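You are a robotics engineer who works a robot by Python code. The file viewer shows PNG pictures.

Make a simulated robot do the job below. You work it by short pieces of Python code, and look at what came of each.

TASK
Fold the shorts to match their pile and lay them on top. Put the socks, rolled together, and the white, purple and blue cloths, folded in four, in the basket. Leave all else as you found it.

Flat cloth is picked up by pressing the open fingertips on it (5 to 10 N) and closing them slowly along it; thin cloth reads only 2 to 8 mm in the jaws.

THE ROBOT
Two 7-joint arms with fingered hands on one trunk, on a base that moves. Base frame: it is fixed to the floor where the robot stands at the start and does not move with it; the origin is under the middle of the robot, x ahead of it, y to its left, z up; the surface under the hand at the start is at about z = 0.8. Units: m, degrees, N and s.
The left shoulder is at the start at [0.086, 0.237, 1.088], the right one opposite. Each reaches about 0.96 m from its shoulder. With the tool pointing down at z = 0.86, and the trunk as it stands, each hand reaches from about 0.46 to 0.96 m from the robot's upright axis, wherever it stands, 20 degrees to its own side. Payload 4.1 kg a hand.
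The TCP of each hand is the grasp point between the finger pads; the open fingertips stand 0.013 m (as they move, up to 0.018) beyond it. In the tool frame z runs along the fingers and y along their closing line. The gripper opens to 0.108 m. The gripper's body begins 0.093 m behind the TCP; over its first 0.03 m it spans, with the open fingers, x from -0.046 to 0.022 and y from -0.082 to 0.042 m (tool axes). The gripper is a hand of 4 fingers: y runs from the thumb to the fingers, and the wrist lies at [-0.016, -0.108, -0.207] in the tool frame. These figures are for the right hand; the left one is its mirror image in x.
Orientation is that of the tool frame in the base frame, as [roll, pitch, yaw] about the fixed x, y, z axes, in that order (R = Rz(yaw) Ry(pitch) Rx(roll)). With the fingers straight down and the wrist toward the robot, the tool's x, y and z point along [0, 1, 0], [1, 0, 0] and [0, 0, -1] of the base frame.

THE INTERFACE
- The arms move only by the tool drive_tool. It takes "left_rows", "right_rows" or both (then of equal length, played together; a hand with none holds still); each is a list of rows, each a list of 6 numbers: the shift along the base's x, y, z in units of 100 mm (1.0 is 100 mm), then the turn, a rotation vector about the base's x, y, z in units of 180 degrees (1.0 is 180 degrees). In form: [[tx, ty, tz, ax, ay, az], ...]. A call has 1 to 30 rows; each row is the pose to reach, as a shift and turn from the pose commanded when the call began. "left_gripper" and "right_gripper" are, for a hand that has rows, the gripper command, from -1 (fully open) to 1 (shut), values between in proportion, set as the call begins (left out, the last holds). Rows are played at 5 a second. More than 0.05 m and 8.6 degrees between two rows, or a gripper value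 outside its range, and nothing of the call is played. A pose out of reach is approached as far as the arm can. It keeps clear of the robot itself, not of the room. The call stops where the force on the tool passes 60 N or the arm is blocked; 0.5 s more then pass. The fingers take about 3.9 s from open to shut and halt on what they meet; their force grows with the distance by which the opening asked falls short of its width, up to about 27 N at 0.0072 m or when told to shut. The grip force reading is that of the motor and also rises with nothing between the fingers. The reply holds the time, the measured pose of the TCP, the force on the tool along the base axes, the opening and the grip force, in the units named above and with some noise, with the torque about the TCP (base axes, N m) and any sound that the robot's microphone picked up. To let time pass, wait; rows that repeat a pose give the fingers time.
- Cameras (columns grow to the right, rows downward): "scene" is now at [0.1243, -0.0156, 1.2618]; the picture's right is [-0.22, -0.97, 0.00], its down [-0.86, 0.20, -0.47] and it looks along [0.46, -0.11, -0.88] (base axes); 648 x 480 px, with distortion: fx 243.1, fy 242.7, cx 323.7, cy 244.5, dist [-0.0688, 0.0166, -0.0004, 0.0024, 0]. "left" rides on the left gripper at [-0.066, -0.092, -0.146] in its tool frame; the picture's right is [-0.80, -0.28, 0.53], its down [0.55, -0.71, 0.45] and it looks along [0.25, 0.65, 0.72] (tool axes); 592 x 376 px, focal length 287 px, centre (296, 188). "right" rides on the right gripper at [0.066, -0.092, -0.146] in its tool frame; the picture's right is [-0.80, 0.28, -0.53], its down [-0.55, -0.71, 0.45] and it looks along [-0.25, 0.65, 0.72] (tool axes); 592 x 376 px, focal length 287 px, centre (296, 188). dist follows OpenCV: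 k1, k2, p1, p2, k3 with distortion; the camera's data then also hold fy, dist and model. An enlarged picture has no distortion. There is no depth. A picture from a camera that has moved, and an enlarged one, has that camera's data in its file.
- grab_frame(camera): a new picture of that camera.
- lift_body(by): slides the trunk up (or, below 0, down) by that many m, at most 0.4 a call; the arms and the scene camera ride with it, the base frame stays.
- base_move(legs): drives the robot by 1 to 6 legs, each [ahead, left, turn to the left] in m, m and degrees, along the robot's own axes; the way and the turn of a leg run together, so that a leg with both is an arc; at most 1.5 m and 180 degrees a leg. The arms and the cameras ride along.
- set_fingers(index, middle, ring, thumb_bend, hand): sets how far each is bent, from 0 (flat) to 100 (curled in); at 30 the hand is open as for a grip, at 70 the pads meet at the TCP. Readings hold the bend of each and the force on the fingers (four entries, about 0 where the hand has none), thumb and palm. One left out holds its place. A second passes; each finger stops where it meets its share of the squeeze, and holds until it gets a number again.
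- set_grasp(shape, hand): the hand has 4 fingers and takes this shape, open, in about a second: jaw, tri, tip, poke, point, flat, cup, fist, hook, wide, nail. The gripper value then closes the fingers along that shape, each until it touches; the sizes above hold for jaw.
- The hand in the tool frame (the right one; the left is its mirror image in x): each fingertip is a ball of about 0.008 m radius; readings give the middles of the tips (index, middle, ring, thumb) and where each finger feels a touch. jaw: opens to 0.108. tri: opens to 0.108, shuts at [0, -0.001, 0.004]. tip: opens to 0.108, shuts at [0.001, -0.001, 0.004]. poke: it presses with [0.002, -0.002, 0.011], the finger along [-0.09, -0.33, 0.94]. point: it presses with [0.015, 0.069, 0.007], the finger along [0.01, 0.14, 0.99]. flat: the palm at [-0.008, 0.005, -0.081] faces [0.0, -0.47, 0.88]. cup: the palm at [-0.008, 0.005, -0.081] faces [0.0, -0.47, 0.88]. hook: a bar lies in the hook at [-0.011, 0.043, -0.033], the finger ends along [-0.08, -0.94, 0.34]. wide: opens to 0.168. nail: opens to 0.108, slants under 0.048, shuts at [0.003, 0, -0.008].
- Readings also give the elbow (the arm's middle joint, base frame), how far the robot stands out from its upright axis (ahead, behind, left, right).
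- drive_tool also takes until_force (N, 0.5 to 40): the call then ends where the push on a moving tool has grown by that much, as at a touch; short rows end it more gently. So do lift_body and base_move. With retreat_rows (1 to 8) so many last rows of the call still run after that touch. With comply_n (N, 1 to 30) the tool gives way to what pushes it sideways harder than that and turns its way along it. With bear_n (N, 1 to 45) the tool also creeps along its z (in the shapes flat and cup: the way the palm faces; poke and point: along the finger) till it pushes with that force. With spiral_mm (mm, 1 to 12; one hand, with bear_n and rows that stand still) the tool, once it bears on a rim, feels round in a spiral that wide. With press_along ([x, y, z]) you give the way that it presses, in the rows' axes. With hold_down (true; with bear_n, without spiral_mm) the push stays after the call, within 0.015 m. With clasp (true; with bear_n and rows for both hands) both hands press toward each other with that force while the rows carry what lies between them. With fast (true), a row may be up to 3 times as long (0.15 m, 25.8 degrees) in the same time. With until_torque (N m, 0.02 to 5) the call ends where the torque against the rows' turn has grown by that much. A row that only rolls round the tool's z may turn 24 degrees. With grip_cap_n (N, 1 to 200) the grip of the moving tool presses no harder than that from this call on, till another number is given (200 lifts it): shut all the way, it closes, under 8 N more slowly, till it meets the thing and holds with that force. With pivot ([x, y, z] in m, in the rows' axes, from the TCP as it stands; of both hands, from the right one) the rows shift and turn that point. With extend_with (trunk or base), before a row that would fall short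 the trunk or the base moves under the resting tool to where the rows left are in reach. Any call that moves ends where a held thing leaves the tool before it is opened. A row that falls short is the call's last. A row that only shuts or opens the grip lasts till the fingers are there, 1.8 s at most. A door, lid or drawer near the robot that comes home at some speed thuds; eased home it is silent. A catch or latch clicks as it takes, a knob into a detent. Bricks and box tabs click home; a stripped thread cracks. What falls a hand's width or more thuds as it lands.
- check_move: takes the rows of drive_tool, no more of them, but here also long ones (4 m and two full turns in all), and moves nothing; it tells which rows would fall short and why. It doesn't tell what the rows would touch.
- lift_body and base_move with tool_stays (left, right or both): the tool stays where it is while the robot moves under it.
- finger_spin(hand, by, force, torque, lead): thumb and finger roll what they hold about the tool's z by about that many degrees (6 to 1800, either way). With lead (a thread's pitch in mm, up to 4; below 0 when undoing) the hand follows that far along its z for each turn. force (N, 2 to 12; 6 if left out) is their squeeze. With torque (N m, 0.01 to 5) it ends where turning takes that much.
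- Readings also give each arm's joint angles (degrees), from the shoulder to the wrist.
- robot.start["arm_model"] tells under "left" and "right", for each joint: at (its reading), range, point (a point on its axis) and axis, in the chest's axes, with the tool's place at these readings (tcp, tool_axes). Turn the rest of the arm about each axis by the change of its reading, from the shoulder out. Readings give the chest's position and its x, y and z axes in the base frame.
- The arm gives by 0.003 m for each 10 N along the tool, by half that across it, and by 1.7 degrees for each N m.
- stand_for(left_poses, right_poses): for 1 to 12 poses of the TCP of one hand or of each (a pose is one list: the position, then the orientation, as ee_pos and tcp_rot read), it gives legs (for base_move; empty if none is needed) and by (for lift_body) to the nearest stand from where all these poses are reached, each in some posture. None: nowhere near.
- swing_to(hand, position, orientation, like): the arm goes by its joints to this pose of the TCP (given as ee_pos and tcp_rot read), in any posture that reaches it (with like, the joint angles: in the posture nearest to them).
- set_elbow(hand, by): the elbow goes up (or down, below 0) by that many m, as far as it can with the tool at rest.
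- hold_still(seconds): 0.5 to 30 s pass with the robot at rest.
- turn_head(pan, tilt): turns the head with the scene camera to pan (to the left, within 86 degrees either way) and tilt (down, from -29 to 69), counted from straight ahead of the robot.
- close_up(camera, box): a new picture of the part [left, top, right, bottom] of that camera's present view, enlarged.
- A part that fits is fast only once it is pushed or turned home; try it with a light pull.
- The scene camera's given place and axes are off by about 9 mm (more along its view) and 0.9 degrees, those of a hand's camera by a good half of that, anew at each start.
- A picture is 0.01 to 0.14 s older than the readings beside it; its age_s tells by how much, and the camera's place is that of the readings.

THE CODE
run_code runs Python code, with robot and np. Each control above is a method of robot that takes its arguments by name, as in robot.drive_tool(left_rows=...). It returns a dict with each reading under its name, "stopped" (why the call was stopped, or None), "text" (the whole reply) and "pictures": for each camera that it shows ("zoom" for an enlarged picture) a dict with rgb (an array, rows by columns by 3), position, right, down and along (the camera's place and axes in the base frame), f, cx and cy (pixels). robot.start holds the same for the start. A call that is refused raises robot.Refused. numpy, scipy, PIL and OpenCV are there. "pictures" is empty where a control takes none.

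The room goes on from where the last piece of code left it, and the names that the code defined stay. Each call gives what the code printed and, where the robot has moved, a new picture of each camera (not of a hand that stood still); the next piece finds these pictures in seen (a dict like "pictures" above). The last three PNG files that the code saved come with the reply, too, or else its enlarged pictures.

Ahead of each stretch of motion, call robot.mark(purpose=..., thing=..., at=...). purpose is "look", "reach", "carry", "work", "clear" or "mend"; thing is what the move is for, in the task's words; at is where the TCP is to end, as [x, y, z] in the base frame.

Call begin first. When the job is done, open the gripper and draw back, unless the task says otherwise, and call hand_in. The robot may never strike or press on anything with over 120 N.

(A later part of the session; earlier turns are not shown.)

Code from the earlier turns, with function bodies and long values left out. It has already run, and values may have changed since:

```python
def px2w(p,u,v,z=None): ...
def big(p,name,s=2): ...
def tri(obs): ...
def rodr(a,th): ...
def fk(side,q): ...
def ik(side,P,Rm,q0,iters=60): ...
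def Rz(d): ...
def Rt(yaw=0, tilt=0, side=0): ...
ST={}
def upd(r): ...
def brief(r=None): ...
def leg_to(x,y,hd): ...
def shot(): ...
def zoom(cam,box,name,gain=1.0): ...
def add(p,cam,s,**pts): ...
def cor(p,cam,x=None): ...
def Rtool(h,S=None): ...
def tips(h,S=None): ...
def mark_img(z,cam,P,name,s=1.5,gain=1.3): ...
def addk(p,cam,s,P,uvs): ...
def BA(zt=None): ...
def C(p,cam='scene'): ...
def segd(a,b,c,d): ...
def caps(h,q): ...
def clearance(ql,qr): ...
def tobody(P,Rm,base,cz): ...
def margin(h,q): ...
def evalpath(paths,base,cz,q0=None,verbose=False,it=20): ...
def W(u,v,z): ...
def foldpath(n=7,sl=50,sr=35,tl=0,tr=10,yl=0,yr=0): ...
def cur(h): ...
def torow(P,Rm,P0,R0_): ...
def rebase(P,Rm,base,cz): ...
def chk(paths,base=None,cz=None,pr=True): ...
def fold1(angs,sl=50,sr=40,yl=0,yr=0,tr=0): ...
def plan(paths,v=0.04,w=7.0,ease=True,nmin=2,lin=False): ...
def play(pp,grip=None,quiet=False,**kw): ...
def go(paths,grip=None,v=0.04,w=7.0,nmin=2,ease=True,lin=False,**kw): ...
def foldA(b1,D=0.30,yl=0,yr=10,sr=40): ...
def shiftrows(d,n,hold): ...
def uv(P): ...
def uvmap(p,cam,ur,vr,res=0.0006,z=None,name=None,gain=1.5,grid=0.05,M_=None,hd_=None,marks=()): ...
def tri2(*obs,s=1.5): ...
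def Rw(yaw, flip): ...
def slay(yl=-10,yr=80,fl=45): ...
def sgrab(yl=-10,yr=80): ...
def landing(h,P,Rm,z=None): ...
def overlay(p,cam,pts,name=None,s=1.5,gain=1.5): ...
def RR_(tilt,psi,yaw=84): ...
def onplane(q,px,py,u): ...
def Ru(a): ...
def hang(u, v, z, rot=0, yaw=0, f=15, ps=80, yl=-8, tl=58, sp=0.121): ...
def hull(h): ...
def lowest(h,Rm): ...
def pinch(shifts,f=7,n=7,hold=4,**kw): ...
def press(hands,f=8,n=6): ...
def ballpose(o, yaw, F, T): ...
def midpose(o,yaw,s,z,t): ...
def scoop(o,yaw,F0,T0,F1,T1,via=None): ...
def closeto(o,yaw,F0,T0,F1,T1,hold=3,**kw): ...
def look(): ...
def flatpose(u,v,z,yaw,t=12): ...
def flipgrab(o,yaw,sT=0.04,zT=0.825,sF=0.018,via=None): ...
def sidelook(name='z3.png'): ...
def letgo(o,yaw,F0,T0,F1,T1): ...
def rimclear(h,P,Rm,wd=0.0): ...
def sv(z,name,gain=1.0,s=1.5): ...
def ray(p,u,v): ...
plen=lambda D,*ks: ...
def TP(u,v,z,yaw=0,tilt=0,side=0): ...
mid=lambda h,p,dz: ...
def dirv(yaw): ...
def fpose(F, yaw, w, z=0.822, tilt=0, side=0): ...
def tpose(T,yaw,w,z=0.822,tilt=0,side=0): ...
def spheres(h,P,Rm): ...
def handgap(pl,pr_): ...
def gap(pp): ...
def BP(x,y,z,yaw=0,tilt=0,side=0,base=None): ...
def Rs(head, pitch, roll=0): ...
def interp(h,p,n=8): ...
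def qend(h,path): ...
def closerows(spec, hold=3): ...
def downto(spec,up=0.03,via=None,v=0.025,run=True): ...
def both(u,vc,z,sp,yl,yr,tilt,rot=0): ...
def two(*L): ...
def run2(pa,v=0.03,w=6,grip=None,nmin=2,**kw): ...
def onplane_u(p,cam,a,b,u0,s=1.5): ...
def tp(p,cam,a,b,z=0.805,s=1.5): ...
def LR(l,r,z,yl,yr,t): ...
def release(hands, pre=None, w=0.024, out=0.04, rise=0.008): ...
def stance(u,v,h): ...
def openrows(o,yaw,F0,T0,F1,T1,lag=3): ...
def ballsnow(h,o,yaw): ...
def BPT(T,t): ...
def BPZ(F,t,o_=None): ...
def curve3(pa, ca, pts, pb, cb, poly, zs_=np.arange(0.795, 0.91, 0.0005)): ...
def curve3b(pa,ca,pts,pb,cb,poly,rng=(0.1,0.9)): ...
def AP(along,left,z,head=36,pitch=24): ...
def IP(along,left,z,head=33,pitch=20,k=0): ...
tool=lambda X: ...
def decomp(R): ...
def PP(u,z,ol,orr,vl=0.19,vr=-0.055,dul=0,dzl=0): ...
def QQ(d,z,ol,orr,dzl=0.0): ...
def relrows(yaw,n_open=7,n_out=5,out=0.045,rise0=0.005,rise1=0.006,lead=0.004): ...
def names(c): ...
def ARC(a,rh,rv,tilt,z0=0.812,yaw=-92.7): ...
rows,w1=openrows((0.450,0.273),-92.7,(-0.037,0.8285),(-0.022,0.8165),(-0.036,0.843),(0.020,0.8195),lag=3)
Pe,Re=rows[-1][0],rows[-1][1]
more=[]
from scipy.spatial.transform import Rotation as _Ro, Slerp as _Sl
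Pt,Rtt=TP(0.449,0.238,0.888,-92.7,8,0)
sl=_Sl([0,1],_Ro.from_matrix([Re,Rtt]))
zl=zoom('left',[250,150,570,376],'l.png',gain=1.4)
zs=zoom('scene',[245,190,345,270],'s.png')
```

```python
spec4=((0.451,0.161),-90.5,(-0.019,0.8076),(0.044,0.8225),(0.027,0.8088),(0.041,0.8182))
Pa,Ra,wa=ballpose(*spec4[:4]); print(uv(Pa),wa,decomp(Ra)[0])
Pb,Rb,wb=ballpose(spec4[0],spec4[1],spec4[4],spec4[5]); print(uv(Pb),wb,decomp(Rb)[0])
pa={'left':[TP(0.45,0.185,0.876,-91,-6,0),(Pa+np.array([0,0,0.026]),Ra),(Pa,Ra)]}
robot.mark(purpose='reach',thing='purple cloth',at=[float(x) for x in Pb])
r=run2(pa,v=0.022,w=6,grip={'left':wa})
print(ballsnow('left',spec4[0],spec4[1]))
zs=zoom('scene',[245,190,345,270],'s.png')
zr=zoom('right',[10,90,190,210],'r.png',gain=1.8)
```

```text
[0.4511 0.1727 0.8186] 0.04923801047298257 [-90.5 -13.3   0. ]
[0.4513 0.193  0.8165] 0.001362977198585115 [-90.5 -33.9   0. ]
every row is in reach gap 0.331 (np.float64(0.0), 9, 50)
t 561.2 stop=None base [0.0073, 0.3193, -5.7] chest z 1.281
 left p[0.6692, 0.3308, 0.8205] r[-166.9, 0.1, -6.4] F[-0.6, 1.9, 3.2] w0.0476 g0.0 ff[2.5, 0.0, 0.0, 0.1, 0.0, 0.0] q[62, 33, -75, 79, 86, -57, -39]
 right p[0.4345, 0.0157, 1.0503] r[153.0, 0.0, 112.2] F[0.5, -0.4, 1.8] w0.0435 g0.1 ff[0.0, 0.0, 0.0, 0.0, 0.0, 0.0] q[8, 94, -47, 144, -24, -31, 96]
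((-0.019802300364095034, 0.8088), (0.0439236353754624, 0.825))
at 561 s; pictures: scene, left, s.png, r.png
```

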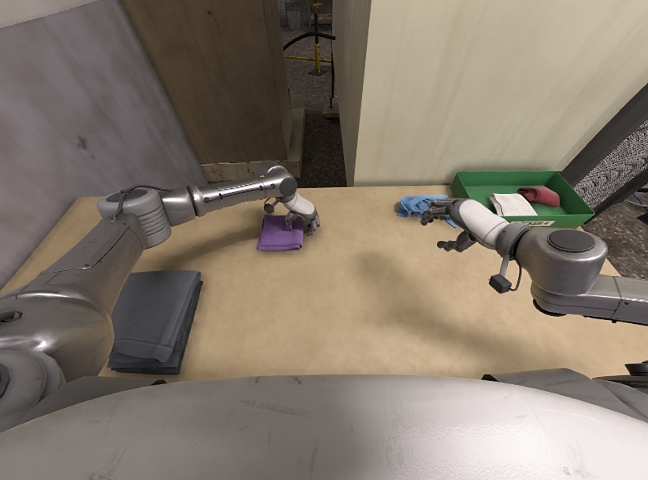

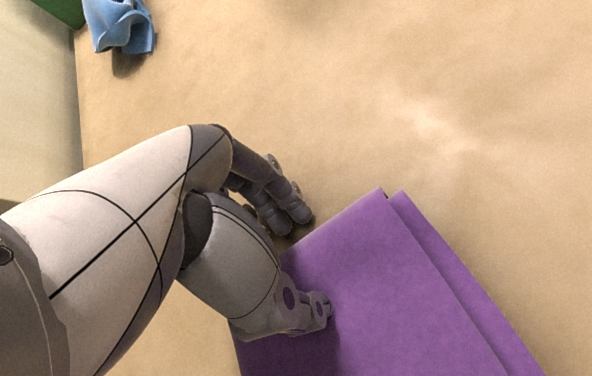

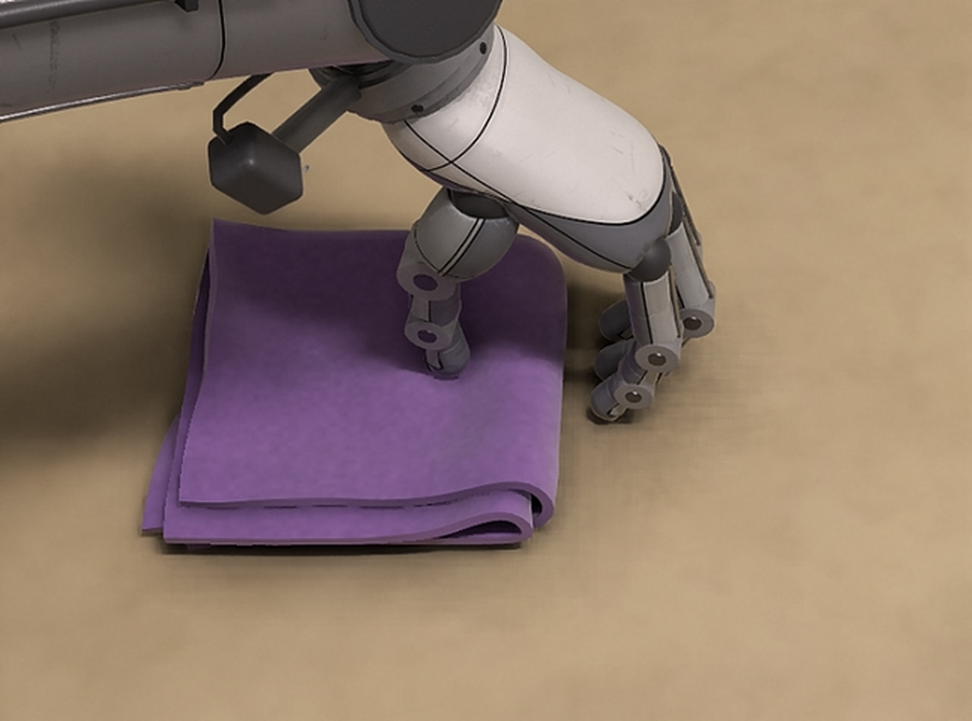

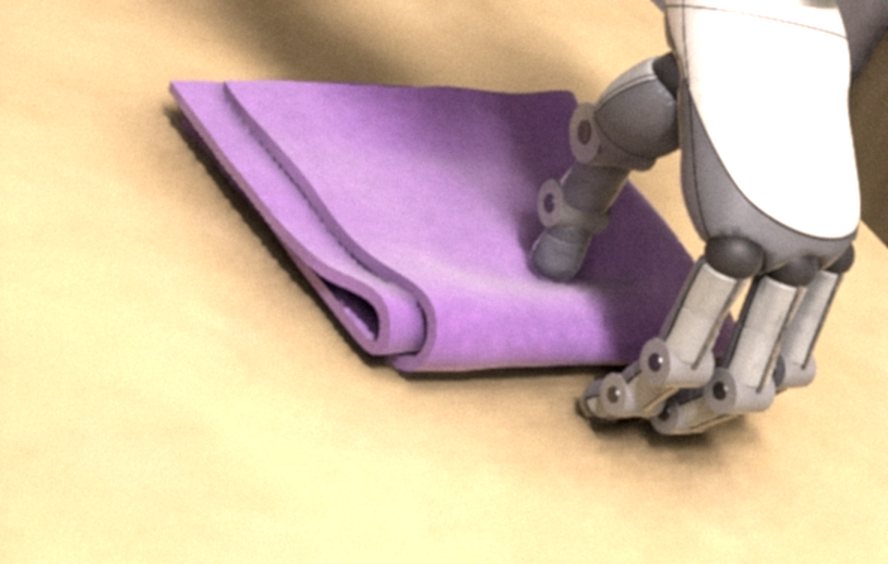

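```python
spec4=((0.451,0.161),-90.5,(-0.019,0.8078),(0.044,0.8175),(0.0255,0.8088),(0.040,0.8170))
play(closerows({'left':spec4},hold=4),grip={'left':0})
print(ballsnow('left',spec4[0],spec4[1]), decomp(cur('left')[1])[0],uv(cur('left')[0]))
zs0=zoom('scene',[245,190,345,270],'s0.png')
robot.mark(purpose='carry',thing='purple cloth',at=[float(x) for x in TP(0.537,-0.55,0.85)[0]])
r=run2({'left':[TP(0.451,0.199,0.85,-90.5,-26,0),TP(0.451,0.22,0.895,-90.5,-17,0)]},v=0.02,w=5)
zs=zoom('scene',[235,175,345,265],'s.png')
zr=zoom('right',[10,70,190,210],'r.png',gain=1.8)
```

```text
t 564.0 stop=None base [0.0074, 0.3193, -5.7] chest z 1.281
 left p[0.6715, 0.3515, 0.8148] r[-150.5, -0.1, -6.4] F[-0.1, 0.8, 4.2] w0.0000 g26.7 ff[0.0, 0.1, 0.0, 0.0, 0.0, 0.0] q[67, 29, -83, 77, 79, -64, -30]
 right p[0.4348, 0.0159, 1.0504] r[153.0, 0.0, 112.2] F[0.0, -1.0, 1.3] w0.0435 g0.1 ff[0.1, 0.0, 0.0, 0.0, 0.0, 0.0] q[8, 93, -47, 144, -24, -31, 96]
((0.03005278272905261, 0.80925), (0.04810427707423551, 0.8202)) [-90.6 -29.5   0.1] [0.4514 0.1925 0.8148]
every row is in reach gap 0.332 (np.float64(0.0), 9, 47)
t 565.7 stop=None base [0.0073, 0.3193, -5.7] chest z 1.281
 left p[0.6733, 0.3791, 0.8949] r[-162.7, -0.3, -6.0] F[0.4, 1.6, -0.8] w0.0000 g27.1 ff[0.0, 0.0, 0.0, 0.0, 0.1, 0.0] q[66, 42, -74, 89, 87, -63, -34]
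 right p[0.4351, 0.0158, 1.0502] r[153.0, -0.1, 112.2] F[0.0, -0.7, 1.9] w0.0435 g0.0 ff[0.0, 0.1, 0.1, 0.0, 0.0, 0.0] q[8, 94, -47, 144, -24, -31, 96]
at 566 s; pictures: scene, left, s0.png, s.png, r.png
```

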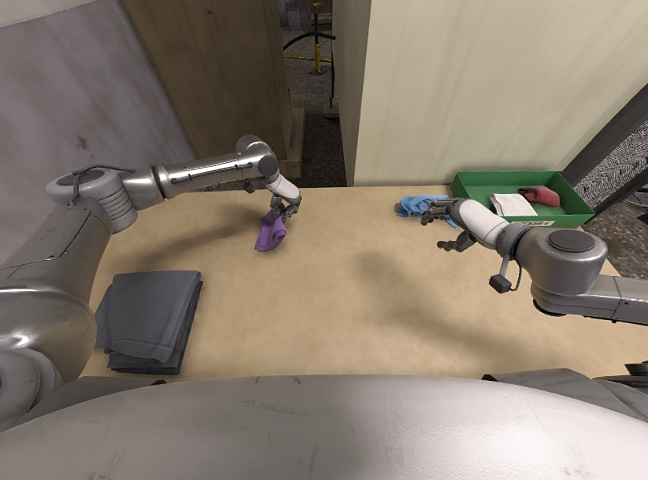

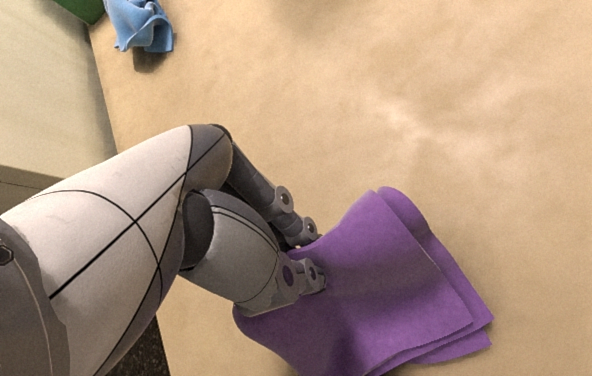

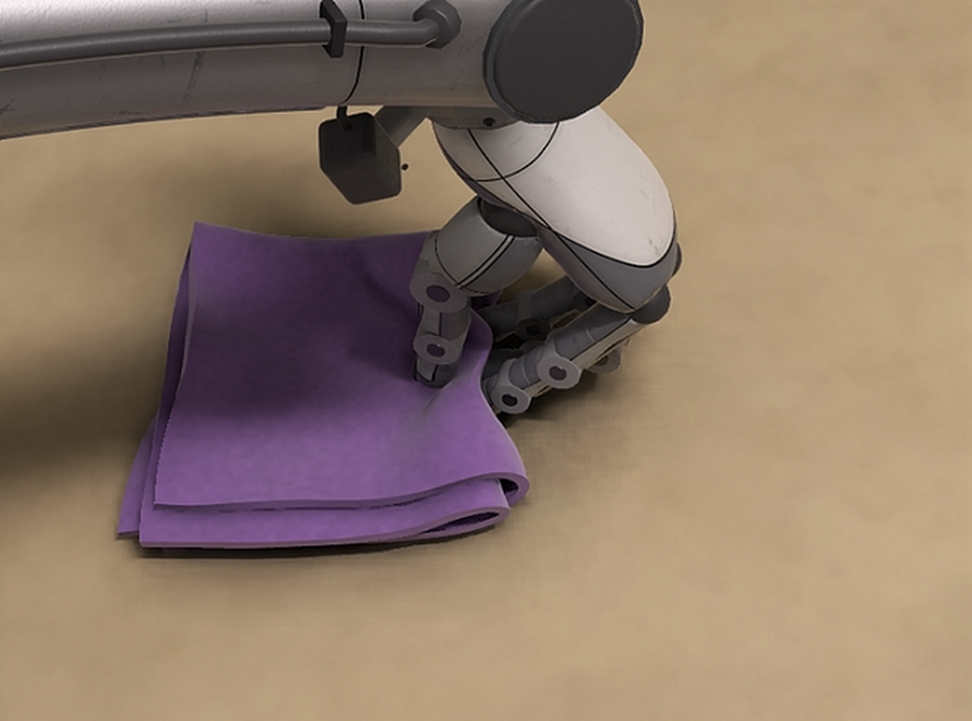

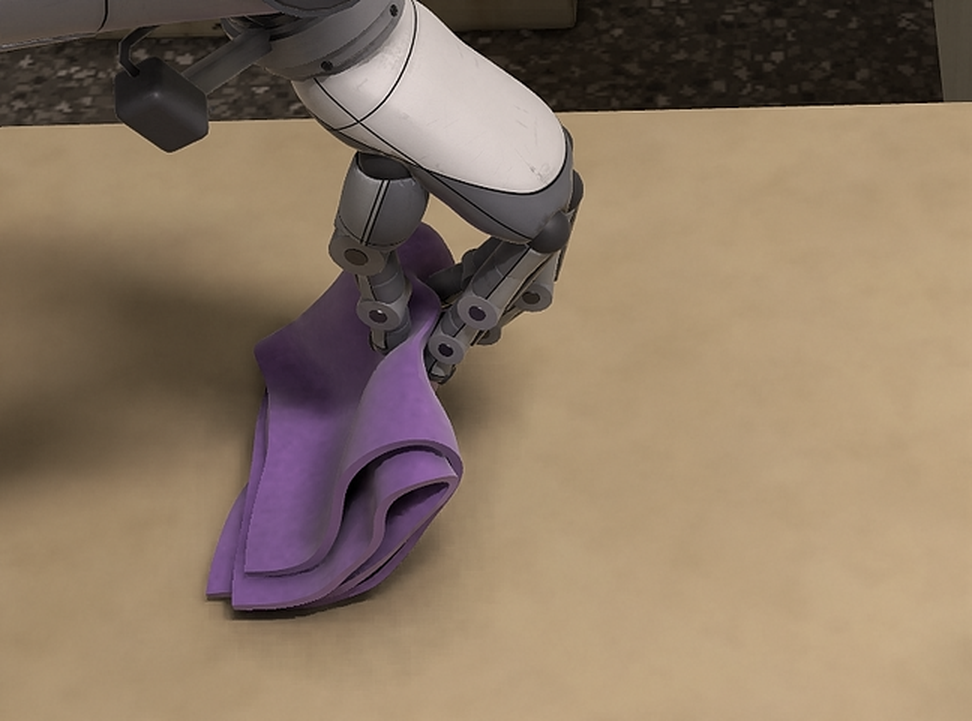

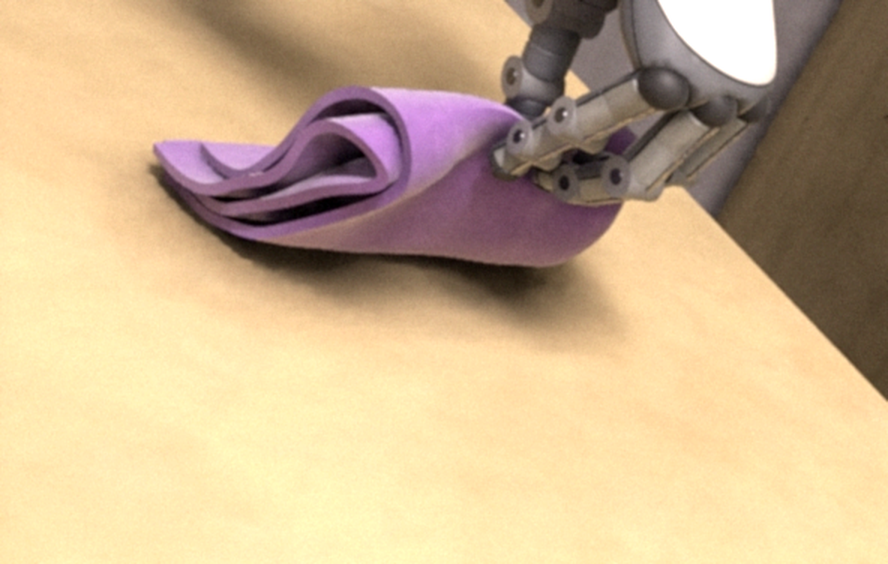

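```python
r=run2({'left':[TP(0.451,0.232,0.945,-90.5,-11,0),TP(0.452,0.215,1.0,-88,-6,0),TP(0.455,0.17,1.035,-84,-3,0)]},v=0.026,w=5)
zs=zoom('scene',[235,130,385,260],'s.png')
zr=zoom('right',[10,20,260,240],'r.png',gain=1.8)
```

```text
every row is in reach gap 0.319 (np.float64(0.0), 9, 48)
t 567.8 stop=None base [0.0073, 0.3193, -5.7] chest z 1.280
 left p[0.6734, 0.3288, 1.0346] r[-177.0, 0.5, -0.1] F[1.3, 1.6, -0.9] w0.0000 g26.9 ff[0.0, 0.1, 0.0, 0.0, 0.1, 0.1] q[72, 48, -65, 96, 99, -61, -27]
 right p[0.4352, 0.0159, 1.0503] r[153.1, 0.0, 112.2] F[-0.4, -0.7, 1.3] w0.0435 g0.0 ff[0.1, 0.0, 0.0, 0.0, 0.0, 0.1] q[8, 94, -47, 144, -24, -31, 96]
at 568 s; pictures: scene, left, s.png, r.png
```

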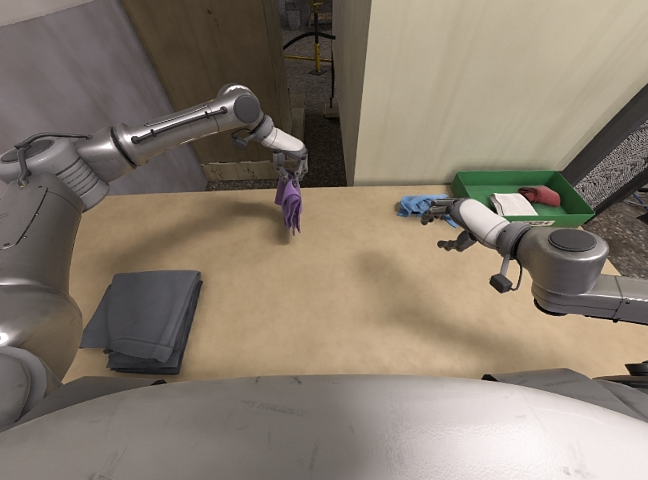

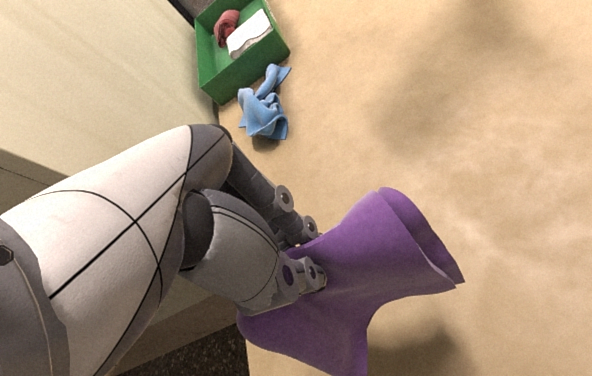

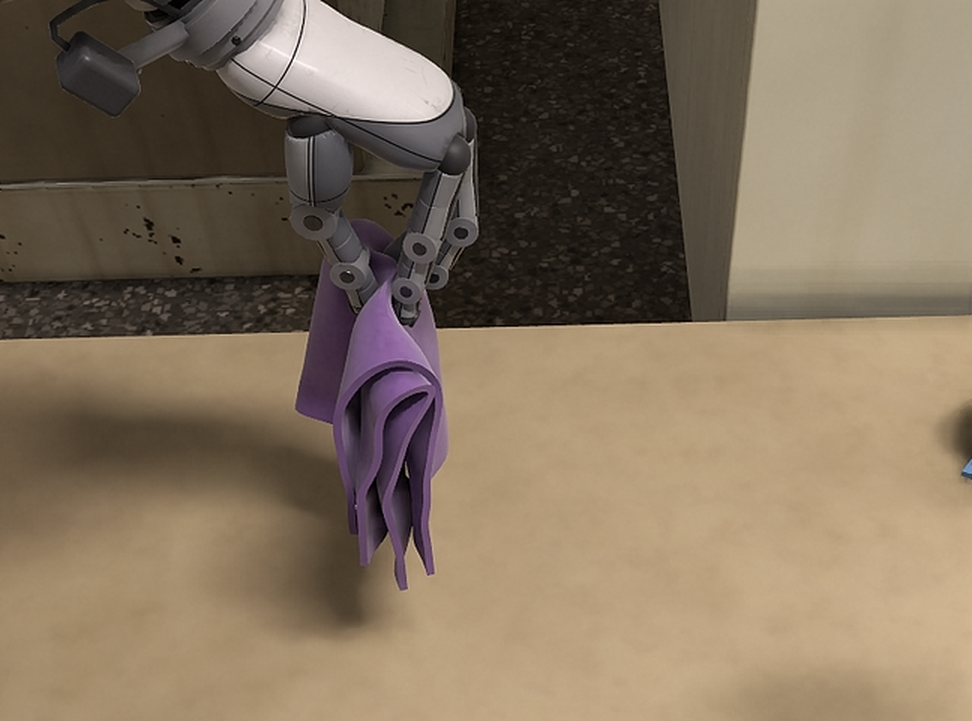

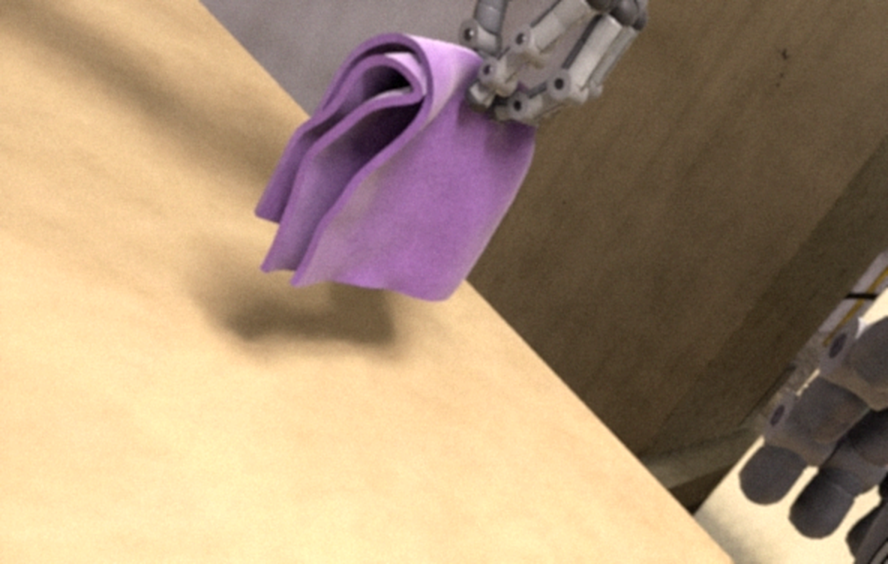

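```python
lay={'left':[TP(0.50,-0.395,1.02,-90,-4,0),TP(0.546,-0.425,0.985,-90,-6,0),TP(0.548,-0.49,0.945,-90,-12,0),TP(0.548,-0.565,0.90,-90,-18,0),TP(0.548,-0.615,0.852,-90,-22,0),TP(0.548,-0.66,0.86,-90,-18,0)]}
for st in [(-0.2,-0.42,-25),(-0.2,-0.42,-30),(-0.2,-0.42,-35)]:
    B_=stance(*st)
    for cz_ in [1.28,1.22]:
        d=[]
        for Pq,Rq in lay['left']:
            wr=Pq+Rq@np.array([0.016,-0.108,-0.207])
            a=np.radians(B_[2]); sh=np.array([B_[0]+0.086*np.cos(a)-0.237*np.sin(a),B_[1]+0.086*np.sin(a)+0.237*np.cos(a),cz_+0.008])
            d.append(round(float(np.linalg.norm(wr-sh)),3))
        print(st,cz_,d,chk(lay,base=B_,cz=cz_,pr=False)[:150])
print(ST['stands out'])
zb=zoom('scene',[385,180,475,245],'b.png')
zl=zoom('left',[215,50,315,150],'l.png')
```

```text
(-0.2, -0.42, -25) 1.28 [0.544, 0.598, 0.626, 0.67, 0.713, 0.726] every row is in reach
(-0.2, -0.42, -25) 1.22 [0.541, 0.593, 0.617, 0.659, 0.698, 0.712] every row is in reach
(-0.2, -0.42, -30) 1.28 [0.528, 0.581, 0.607, 0.65, 0.692, 0.705] every row is in reach
(-0.2, -0.42, -30) 1.22 [0.525, 0.575, 0.599, 0.639, 0.677, 0.691] every row is in reach
(-0.2, -0.42, -35) 1.28 [0.513, 0.566, 0.59, 0.632, 0.673, 0.685] every row is in reach
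(-0.2, -0.42, -35) 1.22 [0.51, 0.56, 0.581, 0.619, 0.657, 0.671] every row is in reach
[0.72, 0.29, 0.5, 0.7]
at 569 s; pictures: scene, b.png, l.png
```

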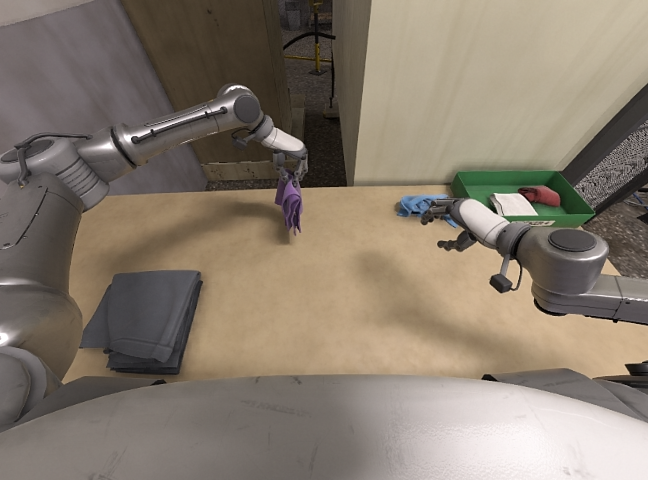

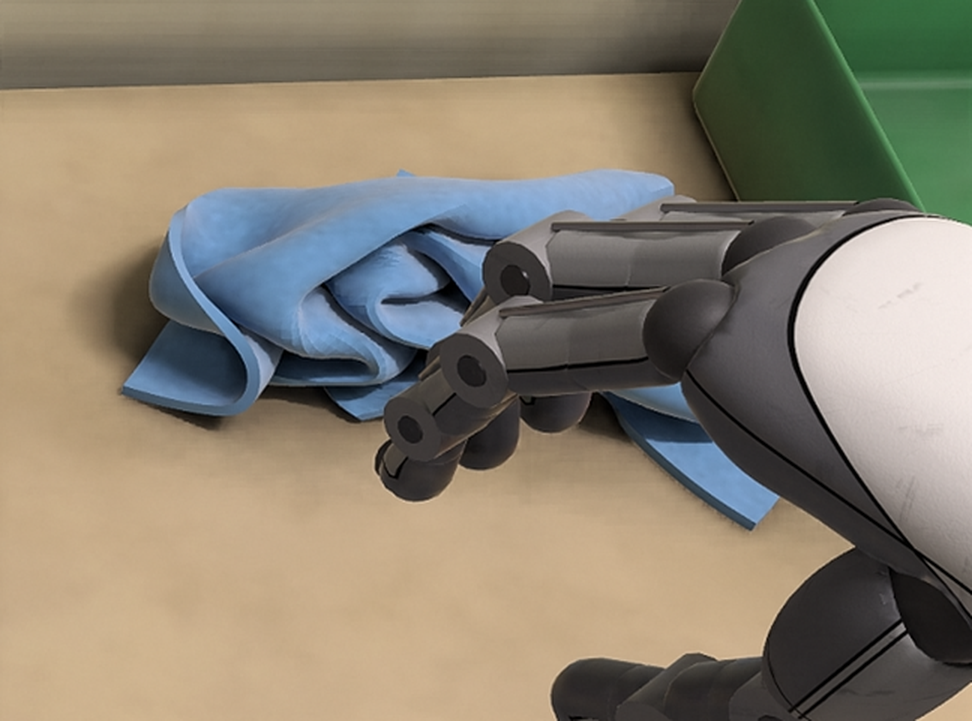

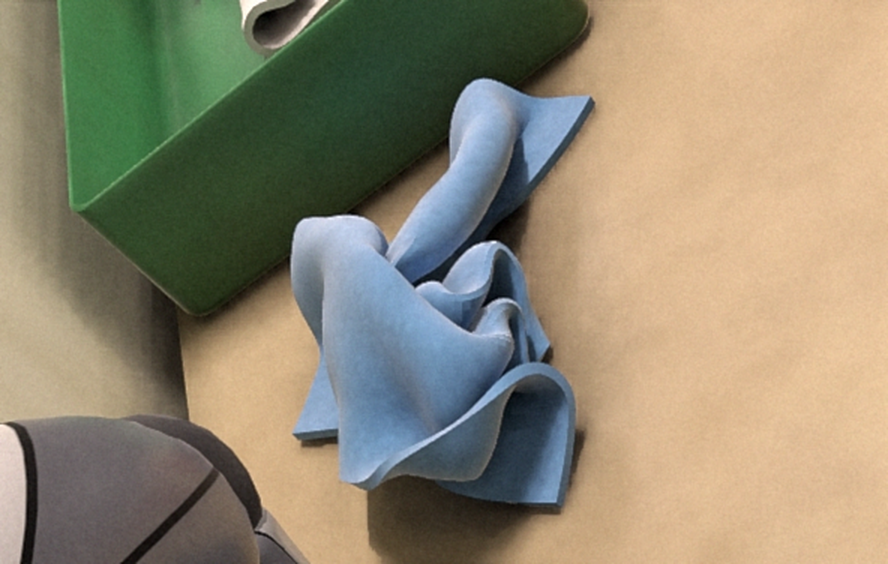

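```python
BLUE0=(zb,zl)
S1=stance(-0.205,-0.285,-14)
robot.mark(purpose='carry',thing='purple cloth',at=[float(x) for x in TP(0.548,-0.615,0.852)[0]])
lg=leg_to(*S1); print(lg)
r=robot.base_move(legs=lg if isinstance(lg[0],(list,tuple)) else [lg]); brief(upd(r) or r)
print(uv(cur('left')[0]))
zb=zoom('scene',[250,150,470,300],'b.png')
```

```text
[0.047078706321122446, -0.3763664272681242, -14.100000000000001]
t 572.0 stop=None base [-0.0326, -0.0613, -20.2] chest z 1.280
 left p[0.6158, -0.2149, 1.0345] r[-177.1, 0.4, -14.8] F[0.7, 0.7, -1.2] w0.0000 g27.0 ff[0.1, 0.0, 0.1, 0.1, 0.1, 0.0] q[72, 48, -65, 96, 99, -61, -26]
 right p[0.3057, -0.4566, 1.0503] r[153.0, 0.0, 97.5] F[0.3, -1.0, 1.9] w0.0435 g0.1 ff[0.1, 0.1, 0.0, 0.1, 0.1, 0.0] q[8, 94, -47, 144, -24, -31, 96]
[ 0.4532 -0.3766  1.0345]
at 572 s; pictures: scene, right, left, b.png
```

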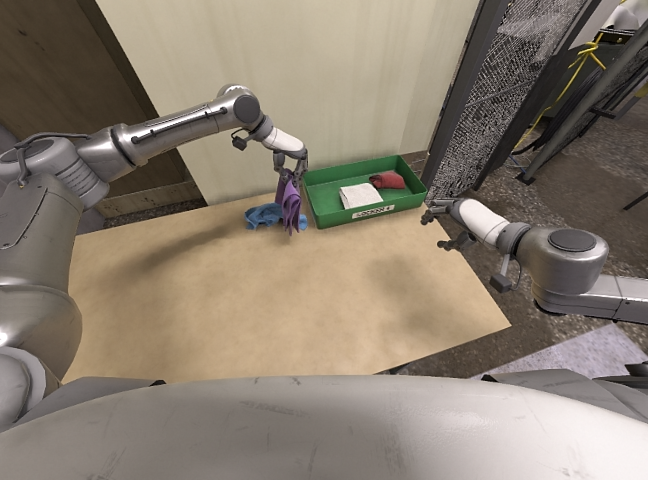

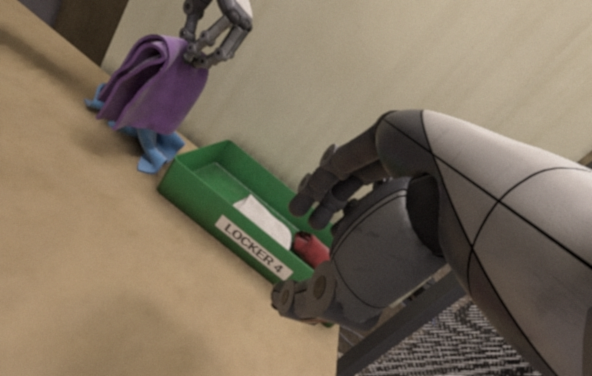

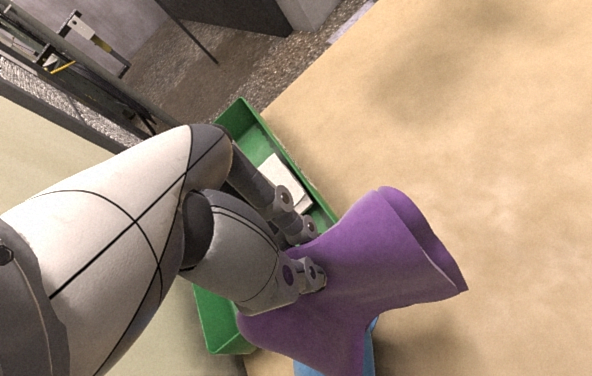

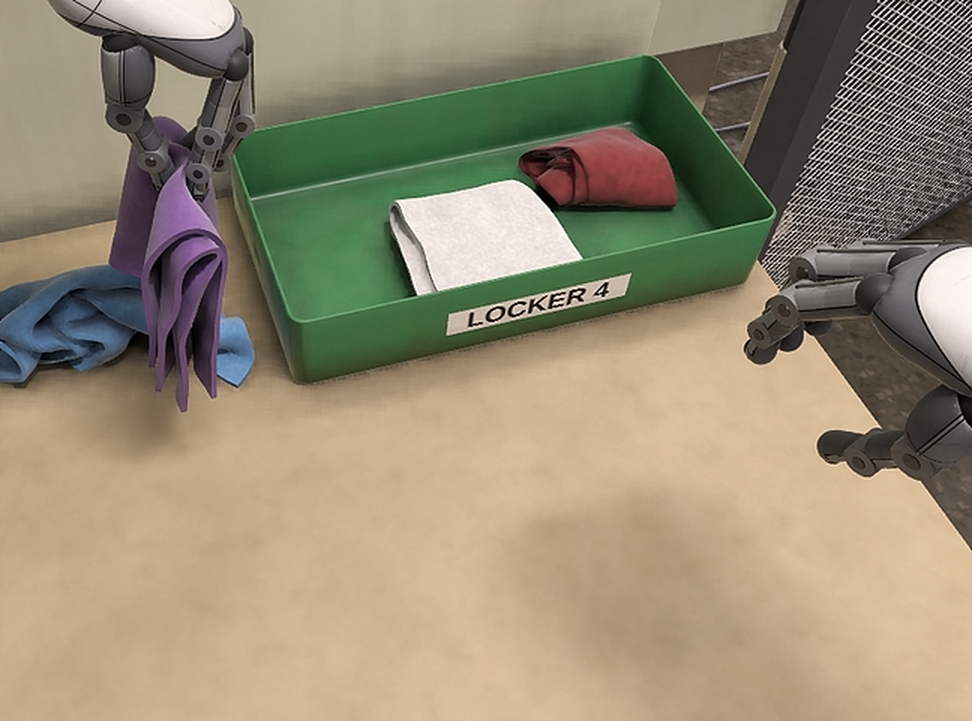

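```python
for nm,(a,b,z) in dict(rNL=(295,322,0.88),rNR=(776,217,0.88),rFR=(652,55,0.88),rFL=(233,150,0.88),bNL=(303,384,0.80),bNR=(748,282,0.8),wFL=(392,204,0.83),wFR=(517,180,0.825),wL=(412,285,0.81),wL2=(432,285,0.83),wR=(578,255,0.815),sL=(522,170,0.83),sN=(560,207,0.81),sR=(677,203,0.81)).items():
    print(nm,tp(zb,'scene',a,b,z=z))
BLUE1=zoom('scene',[225,185,320,250],'b1.png')
BLUE1r=zoom('right',[70,70,200,190],'b2.png',gain=1.8)
S2=stance(-0.2,-0.42,-28)
lg=leg_to(*S2); print(lg)
r=robot.base_move(legs=[lg],tool_stays='left'); upd(r); brief(r)
print(uv(cur('left')[0]),decomp(cur('left')[1]))
zb=zoom('scene',[170,130,390,300],'b.png')
```

```text
rNL [ 0.4466 -0.4378]
rNR [ 0.4448 -0.8486]
rFR [ 0.6791 -0.8512]
rFL [ 0.6606 -0.4375]
bNL [ 0.4489 -0.4419]
bNR [ 0.4481 -0.8523]
wFL [ 0.6059 -0.5695]
wFR [ 0.6086 -0.6933]
wL [ 0.5219 -0.5616]
wL2 [ 0.4987 -0.5708]
wR [ 0.5096 -0.7133]
sL [ 0.615  -0.7002]
sN [ 0.5775 -0.7259]
sR [ 0.5508 -0.8321]
[0.05429600665583798, -0.11941123814183101, -13.599999999999998]
t 579.3 stop=None base [-0.0372, -0.1908, -34.7] chest z 1.280
 left p[0.6148, -0.2193, 1.0349] r[-177.1, 0.5, -15.3] F[0.6, 0.7, -0.4] w0.0000 g26.5 ff[0.0, 0.0, 0.0, 0.0, 0.0, 0.1] q[54, 86, -57, 115, 111, -54, -36]
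 right p[0.1914, -0.6558, 1.0505] r[153.1, 0.0, 83.4] F[0.9, -0.9, 1.5] w0.0435 g0.1 ff[0.0, 0.0, 0.0, 0.1, 0.0, 0.0] q[8, 94, -47, 144, -24, -31, 96]
[ 0.4526 -0.3811  1.0349] (array([-99.5,  -2.9,  -0.5]), np.float64(1.8411599589901868e-13))
at 579 s; pictures: scene, right, left, b1.png, b2.png, b.png
```

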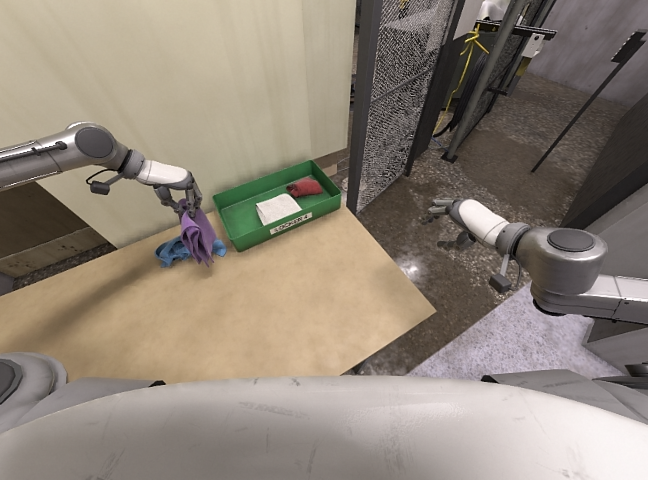

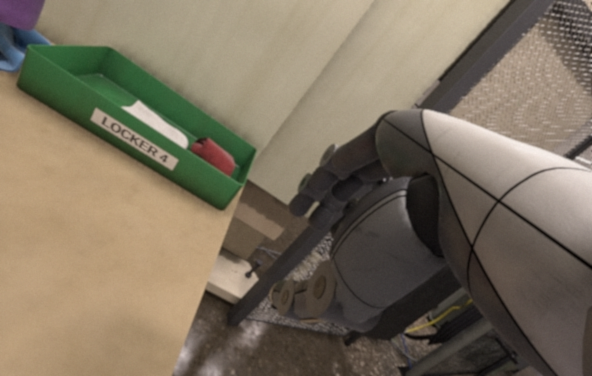

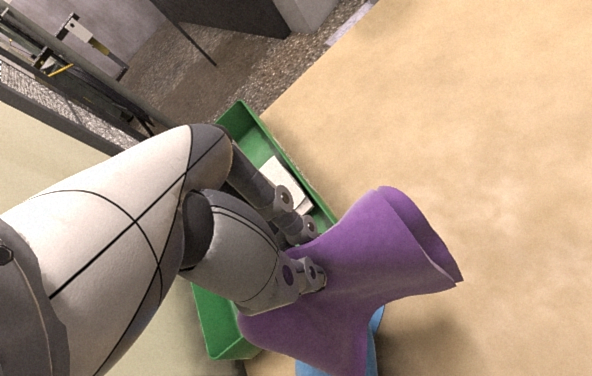

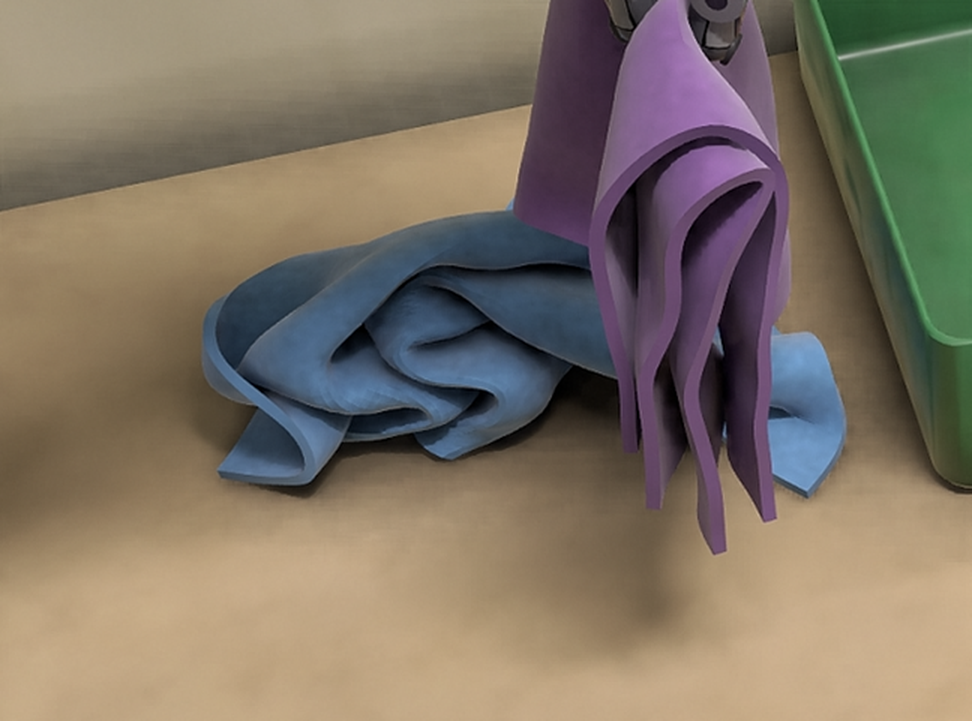

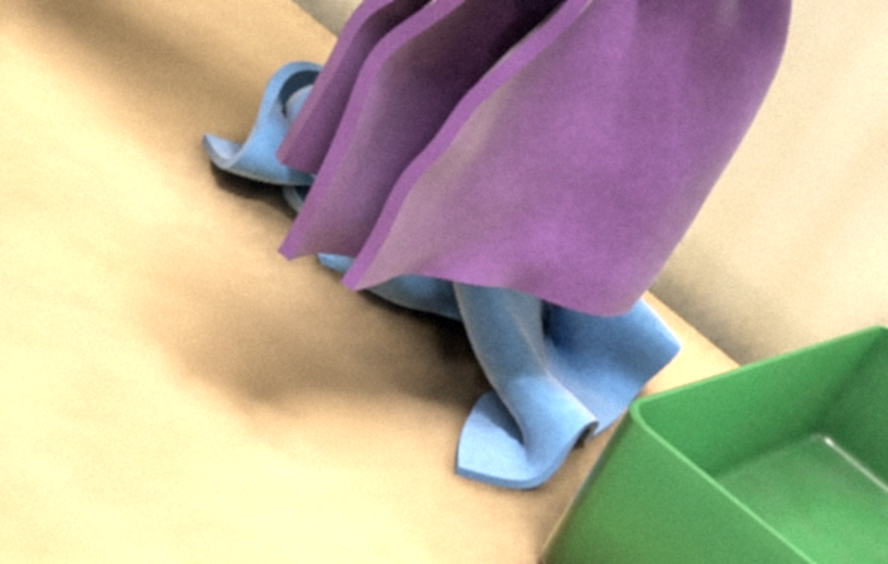

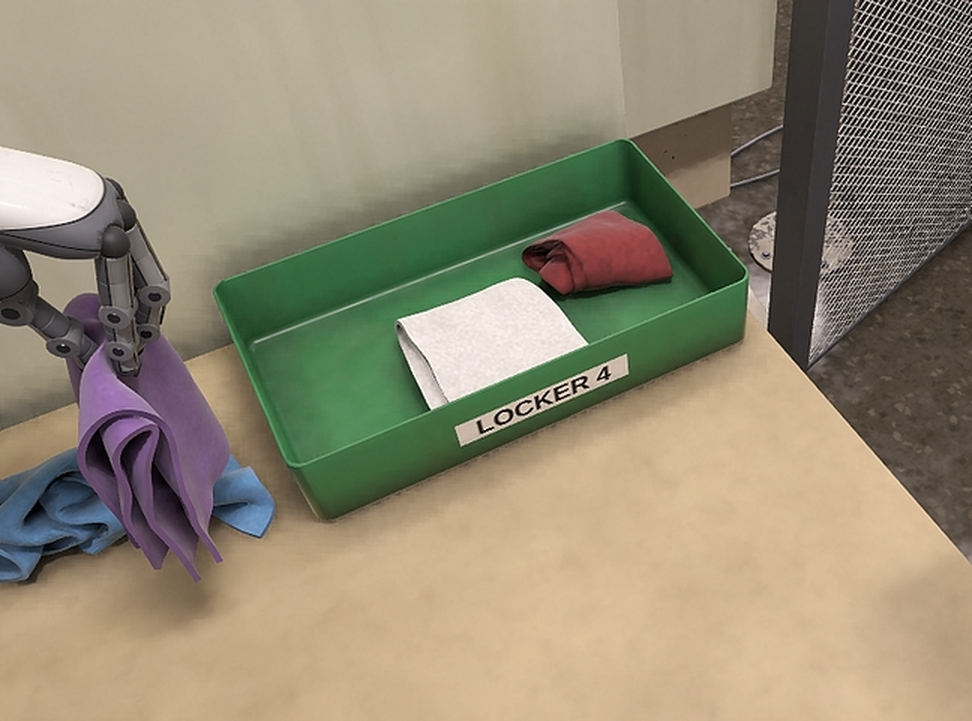

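```python
print(uv(tri2((BLUE1,'scene',718,552),(BLUE1r,'right',288,257))[0]), uv(tri2((BLUE1,'scene',770,519),(BLUE1r,'right',350,287))[0]),uv(tri2((BLUE1,'scene',630,450),(BLUE1r,'right',284,160))[0]))
pa={'left':[TP(0.512,-0.383,1.022,-94,-4,0),TP(0.547,-0.405,0.988,-91,-6,0),TP(0.549,-0.46,0.955,-90,-11,0),TP(0.549,-0.515,0.917,-90,-17,0),TP(0.549,-0.55,0.89,-90,-21,0)]}
print([rimclear('left',*p) for p in pa['left']])
r=run2(pa,v=0.018,w=5)
zb=zoom('scene',[185,160,335,275],'b.png')
```

```text
[ 0.3818 -0.3493  0.8819] [ 0.3881 -0.3673  0.8837] [ 0.4025 -0.327   0.9036]
[(np.float64(1.011), np.float64(0.594), np.float64(-0.437), np.float64(-0.231)), (np.float64(0.976), np.float64(0.624), np.float64(-0.46), np.float64(-0.26)), (np.float64(1.004), np.float64(0.625), np.float64(-0.525), np.float64(-0.335)), (np.float64(1.09), np.float64(0.625), np.float64(-0.591), np.float64(-0.415)), (None, np.float64(0.625), np.float64(-0.633), np.float64(-0.467))]
every row is in reach gap 0.483 (np.float64(0.0), 9, 31)
t 584.0 stop=None base [-0.0372, -0.1909, -34.7] chest z 1.281
 left p[0.6932, -0.3981, 0.8899] r[-159.0, -0.2, -6.0] F[0.5, 0.3, 1.5] w0.0000 g27.6 ff[0.1, 0.1, 0.0, 0.1, 0.1, 0.0] q[66, 45, -74, 74, 87, -62, -21]
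 right p[0.1911, -0.6566, 1.0501] r[153.0, -0.1, 83.3] F[0.6, -1.2, 1.3] w0.0435 g0.0 ff[0.0, 0.0, 0.1, 0.0, 0.0, 0.0] q[7, 94, -47, 144, -24, -31, 96]
at 584 s; pictures: scene, left, b.png
```

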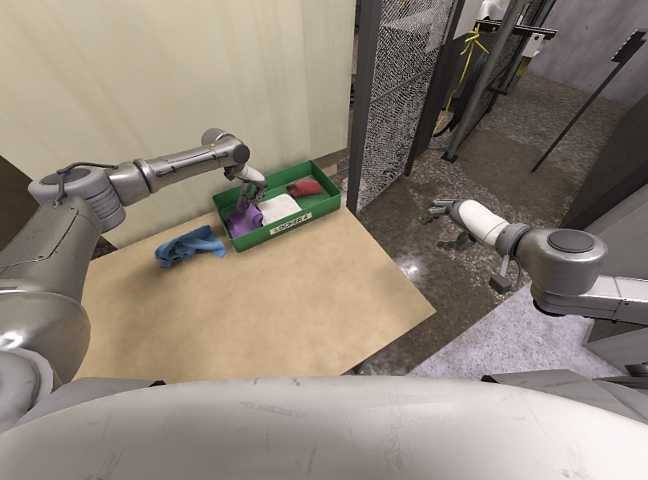

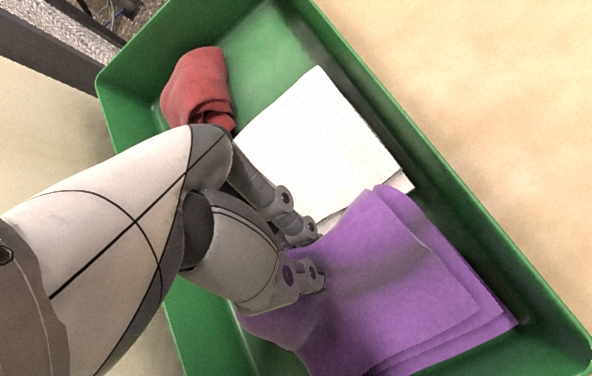

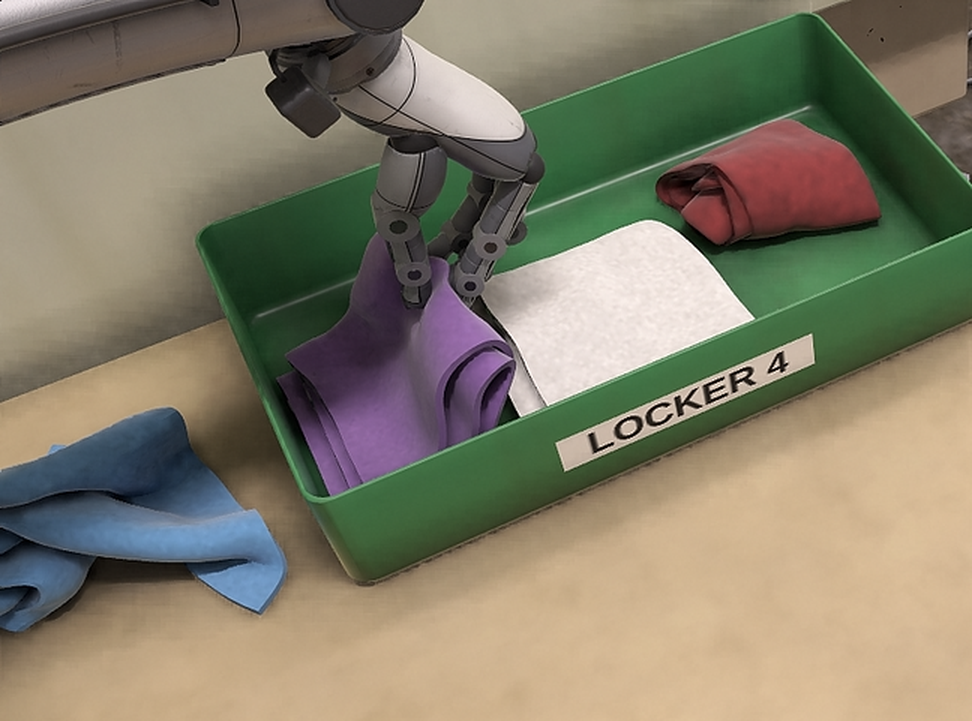

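```python
print(tp(seen['left'],'left',517,325,z=0.812,s=1),tp(seen['left'],'left',413,188,z=0.812,s=1),tp(seen['left'],'left',402,168,z=0.825,s=1),tp(zb,'scene',277,377,z=0.815),tp(zb,'scene',330,490,z=0.812))
pa={'left':[TP(0.549,-0.566,0.872,-90,-24,0),TP(0.549,-0.578,0.851,-90,-27,0)]}
r=run2(pa,v=0.014,w=4)
print([uv(t).round(4) for t in tips('left')])
zb=zoom('scene',[205,175,315,260],'b.png')
```

```text
[ 0.4601 -0.4457] [ 0.4611 -0.5616] [ 0.4597 -0.5777] [ 0.6106 -0.4433] [ 0.5127 -0.4447]
every row is in reach gap 0.458 (np.float64(0.0), 9, 47)
t 586.2 stop=None base [-0.0372, -0.1908, -34.7] chest z 1.281
 left p[0.6911, -0.425, 0.8511] r[-153.1, 0.1, -5.6] F[1.0, 0.0, 1.8] w0.0000 g27.0 ff[0.0, 0.1, 0.0, 0.0, 0.1, 0.0] q[68, 34, -76, 61, 85, -64, -23]
 right p[0.191, -0.6566, 1.0503] r[153.0, 0.0, 83.4] F[0.1, -1.2, 1.0] w0.0435 g0.0 ff[0.1, 0.1, 0.0, 0.1, 0.1, 0.1] q[8, 94, -47, 144, -24, -31, 96]
[array([ 0.5399, -0.5783,  0.8467]), array([ 0.5593, -0.5792,  0.8444]), array([ 0.5773, -0.5795,  0.8507]), array([ 0.5492, -0.5625,  0.8551])]
at 586 s; pictures: scene, left, b.png
```

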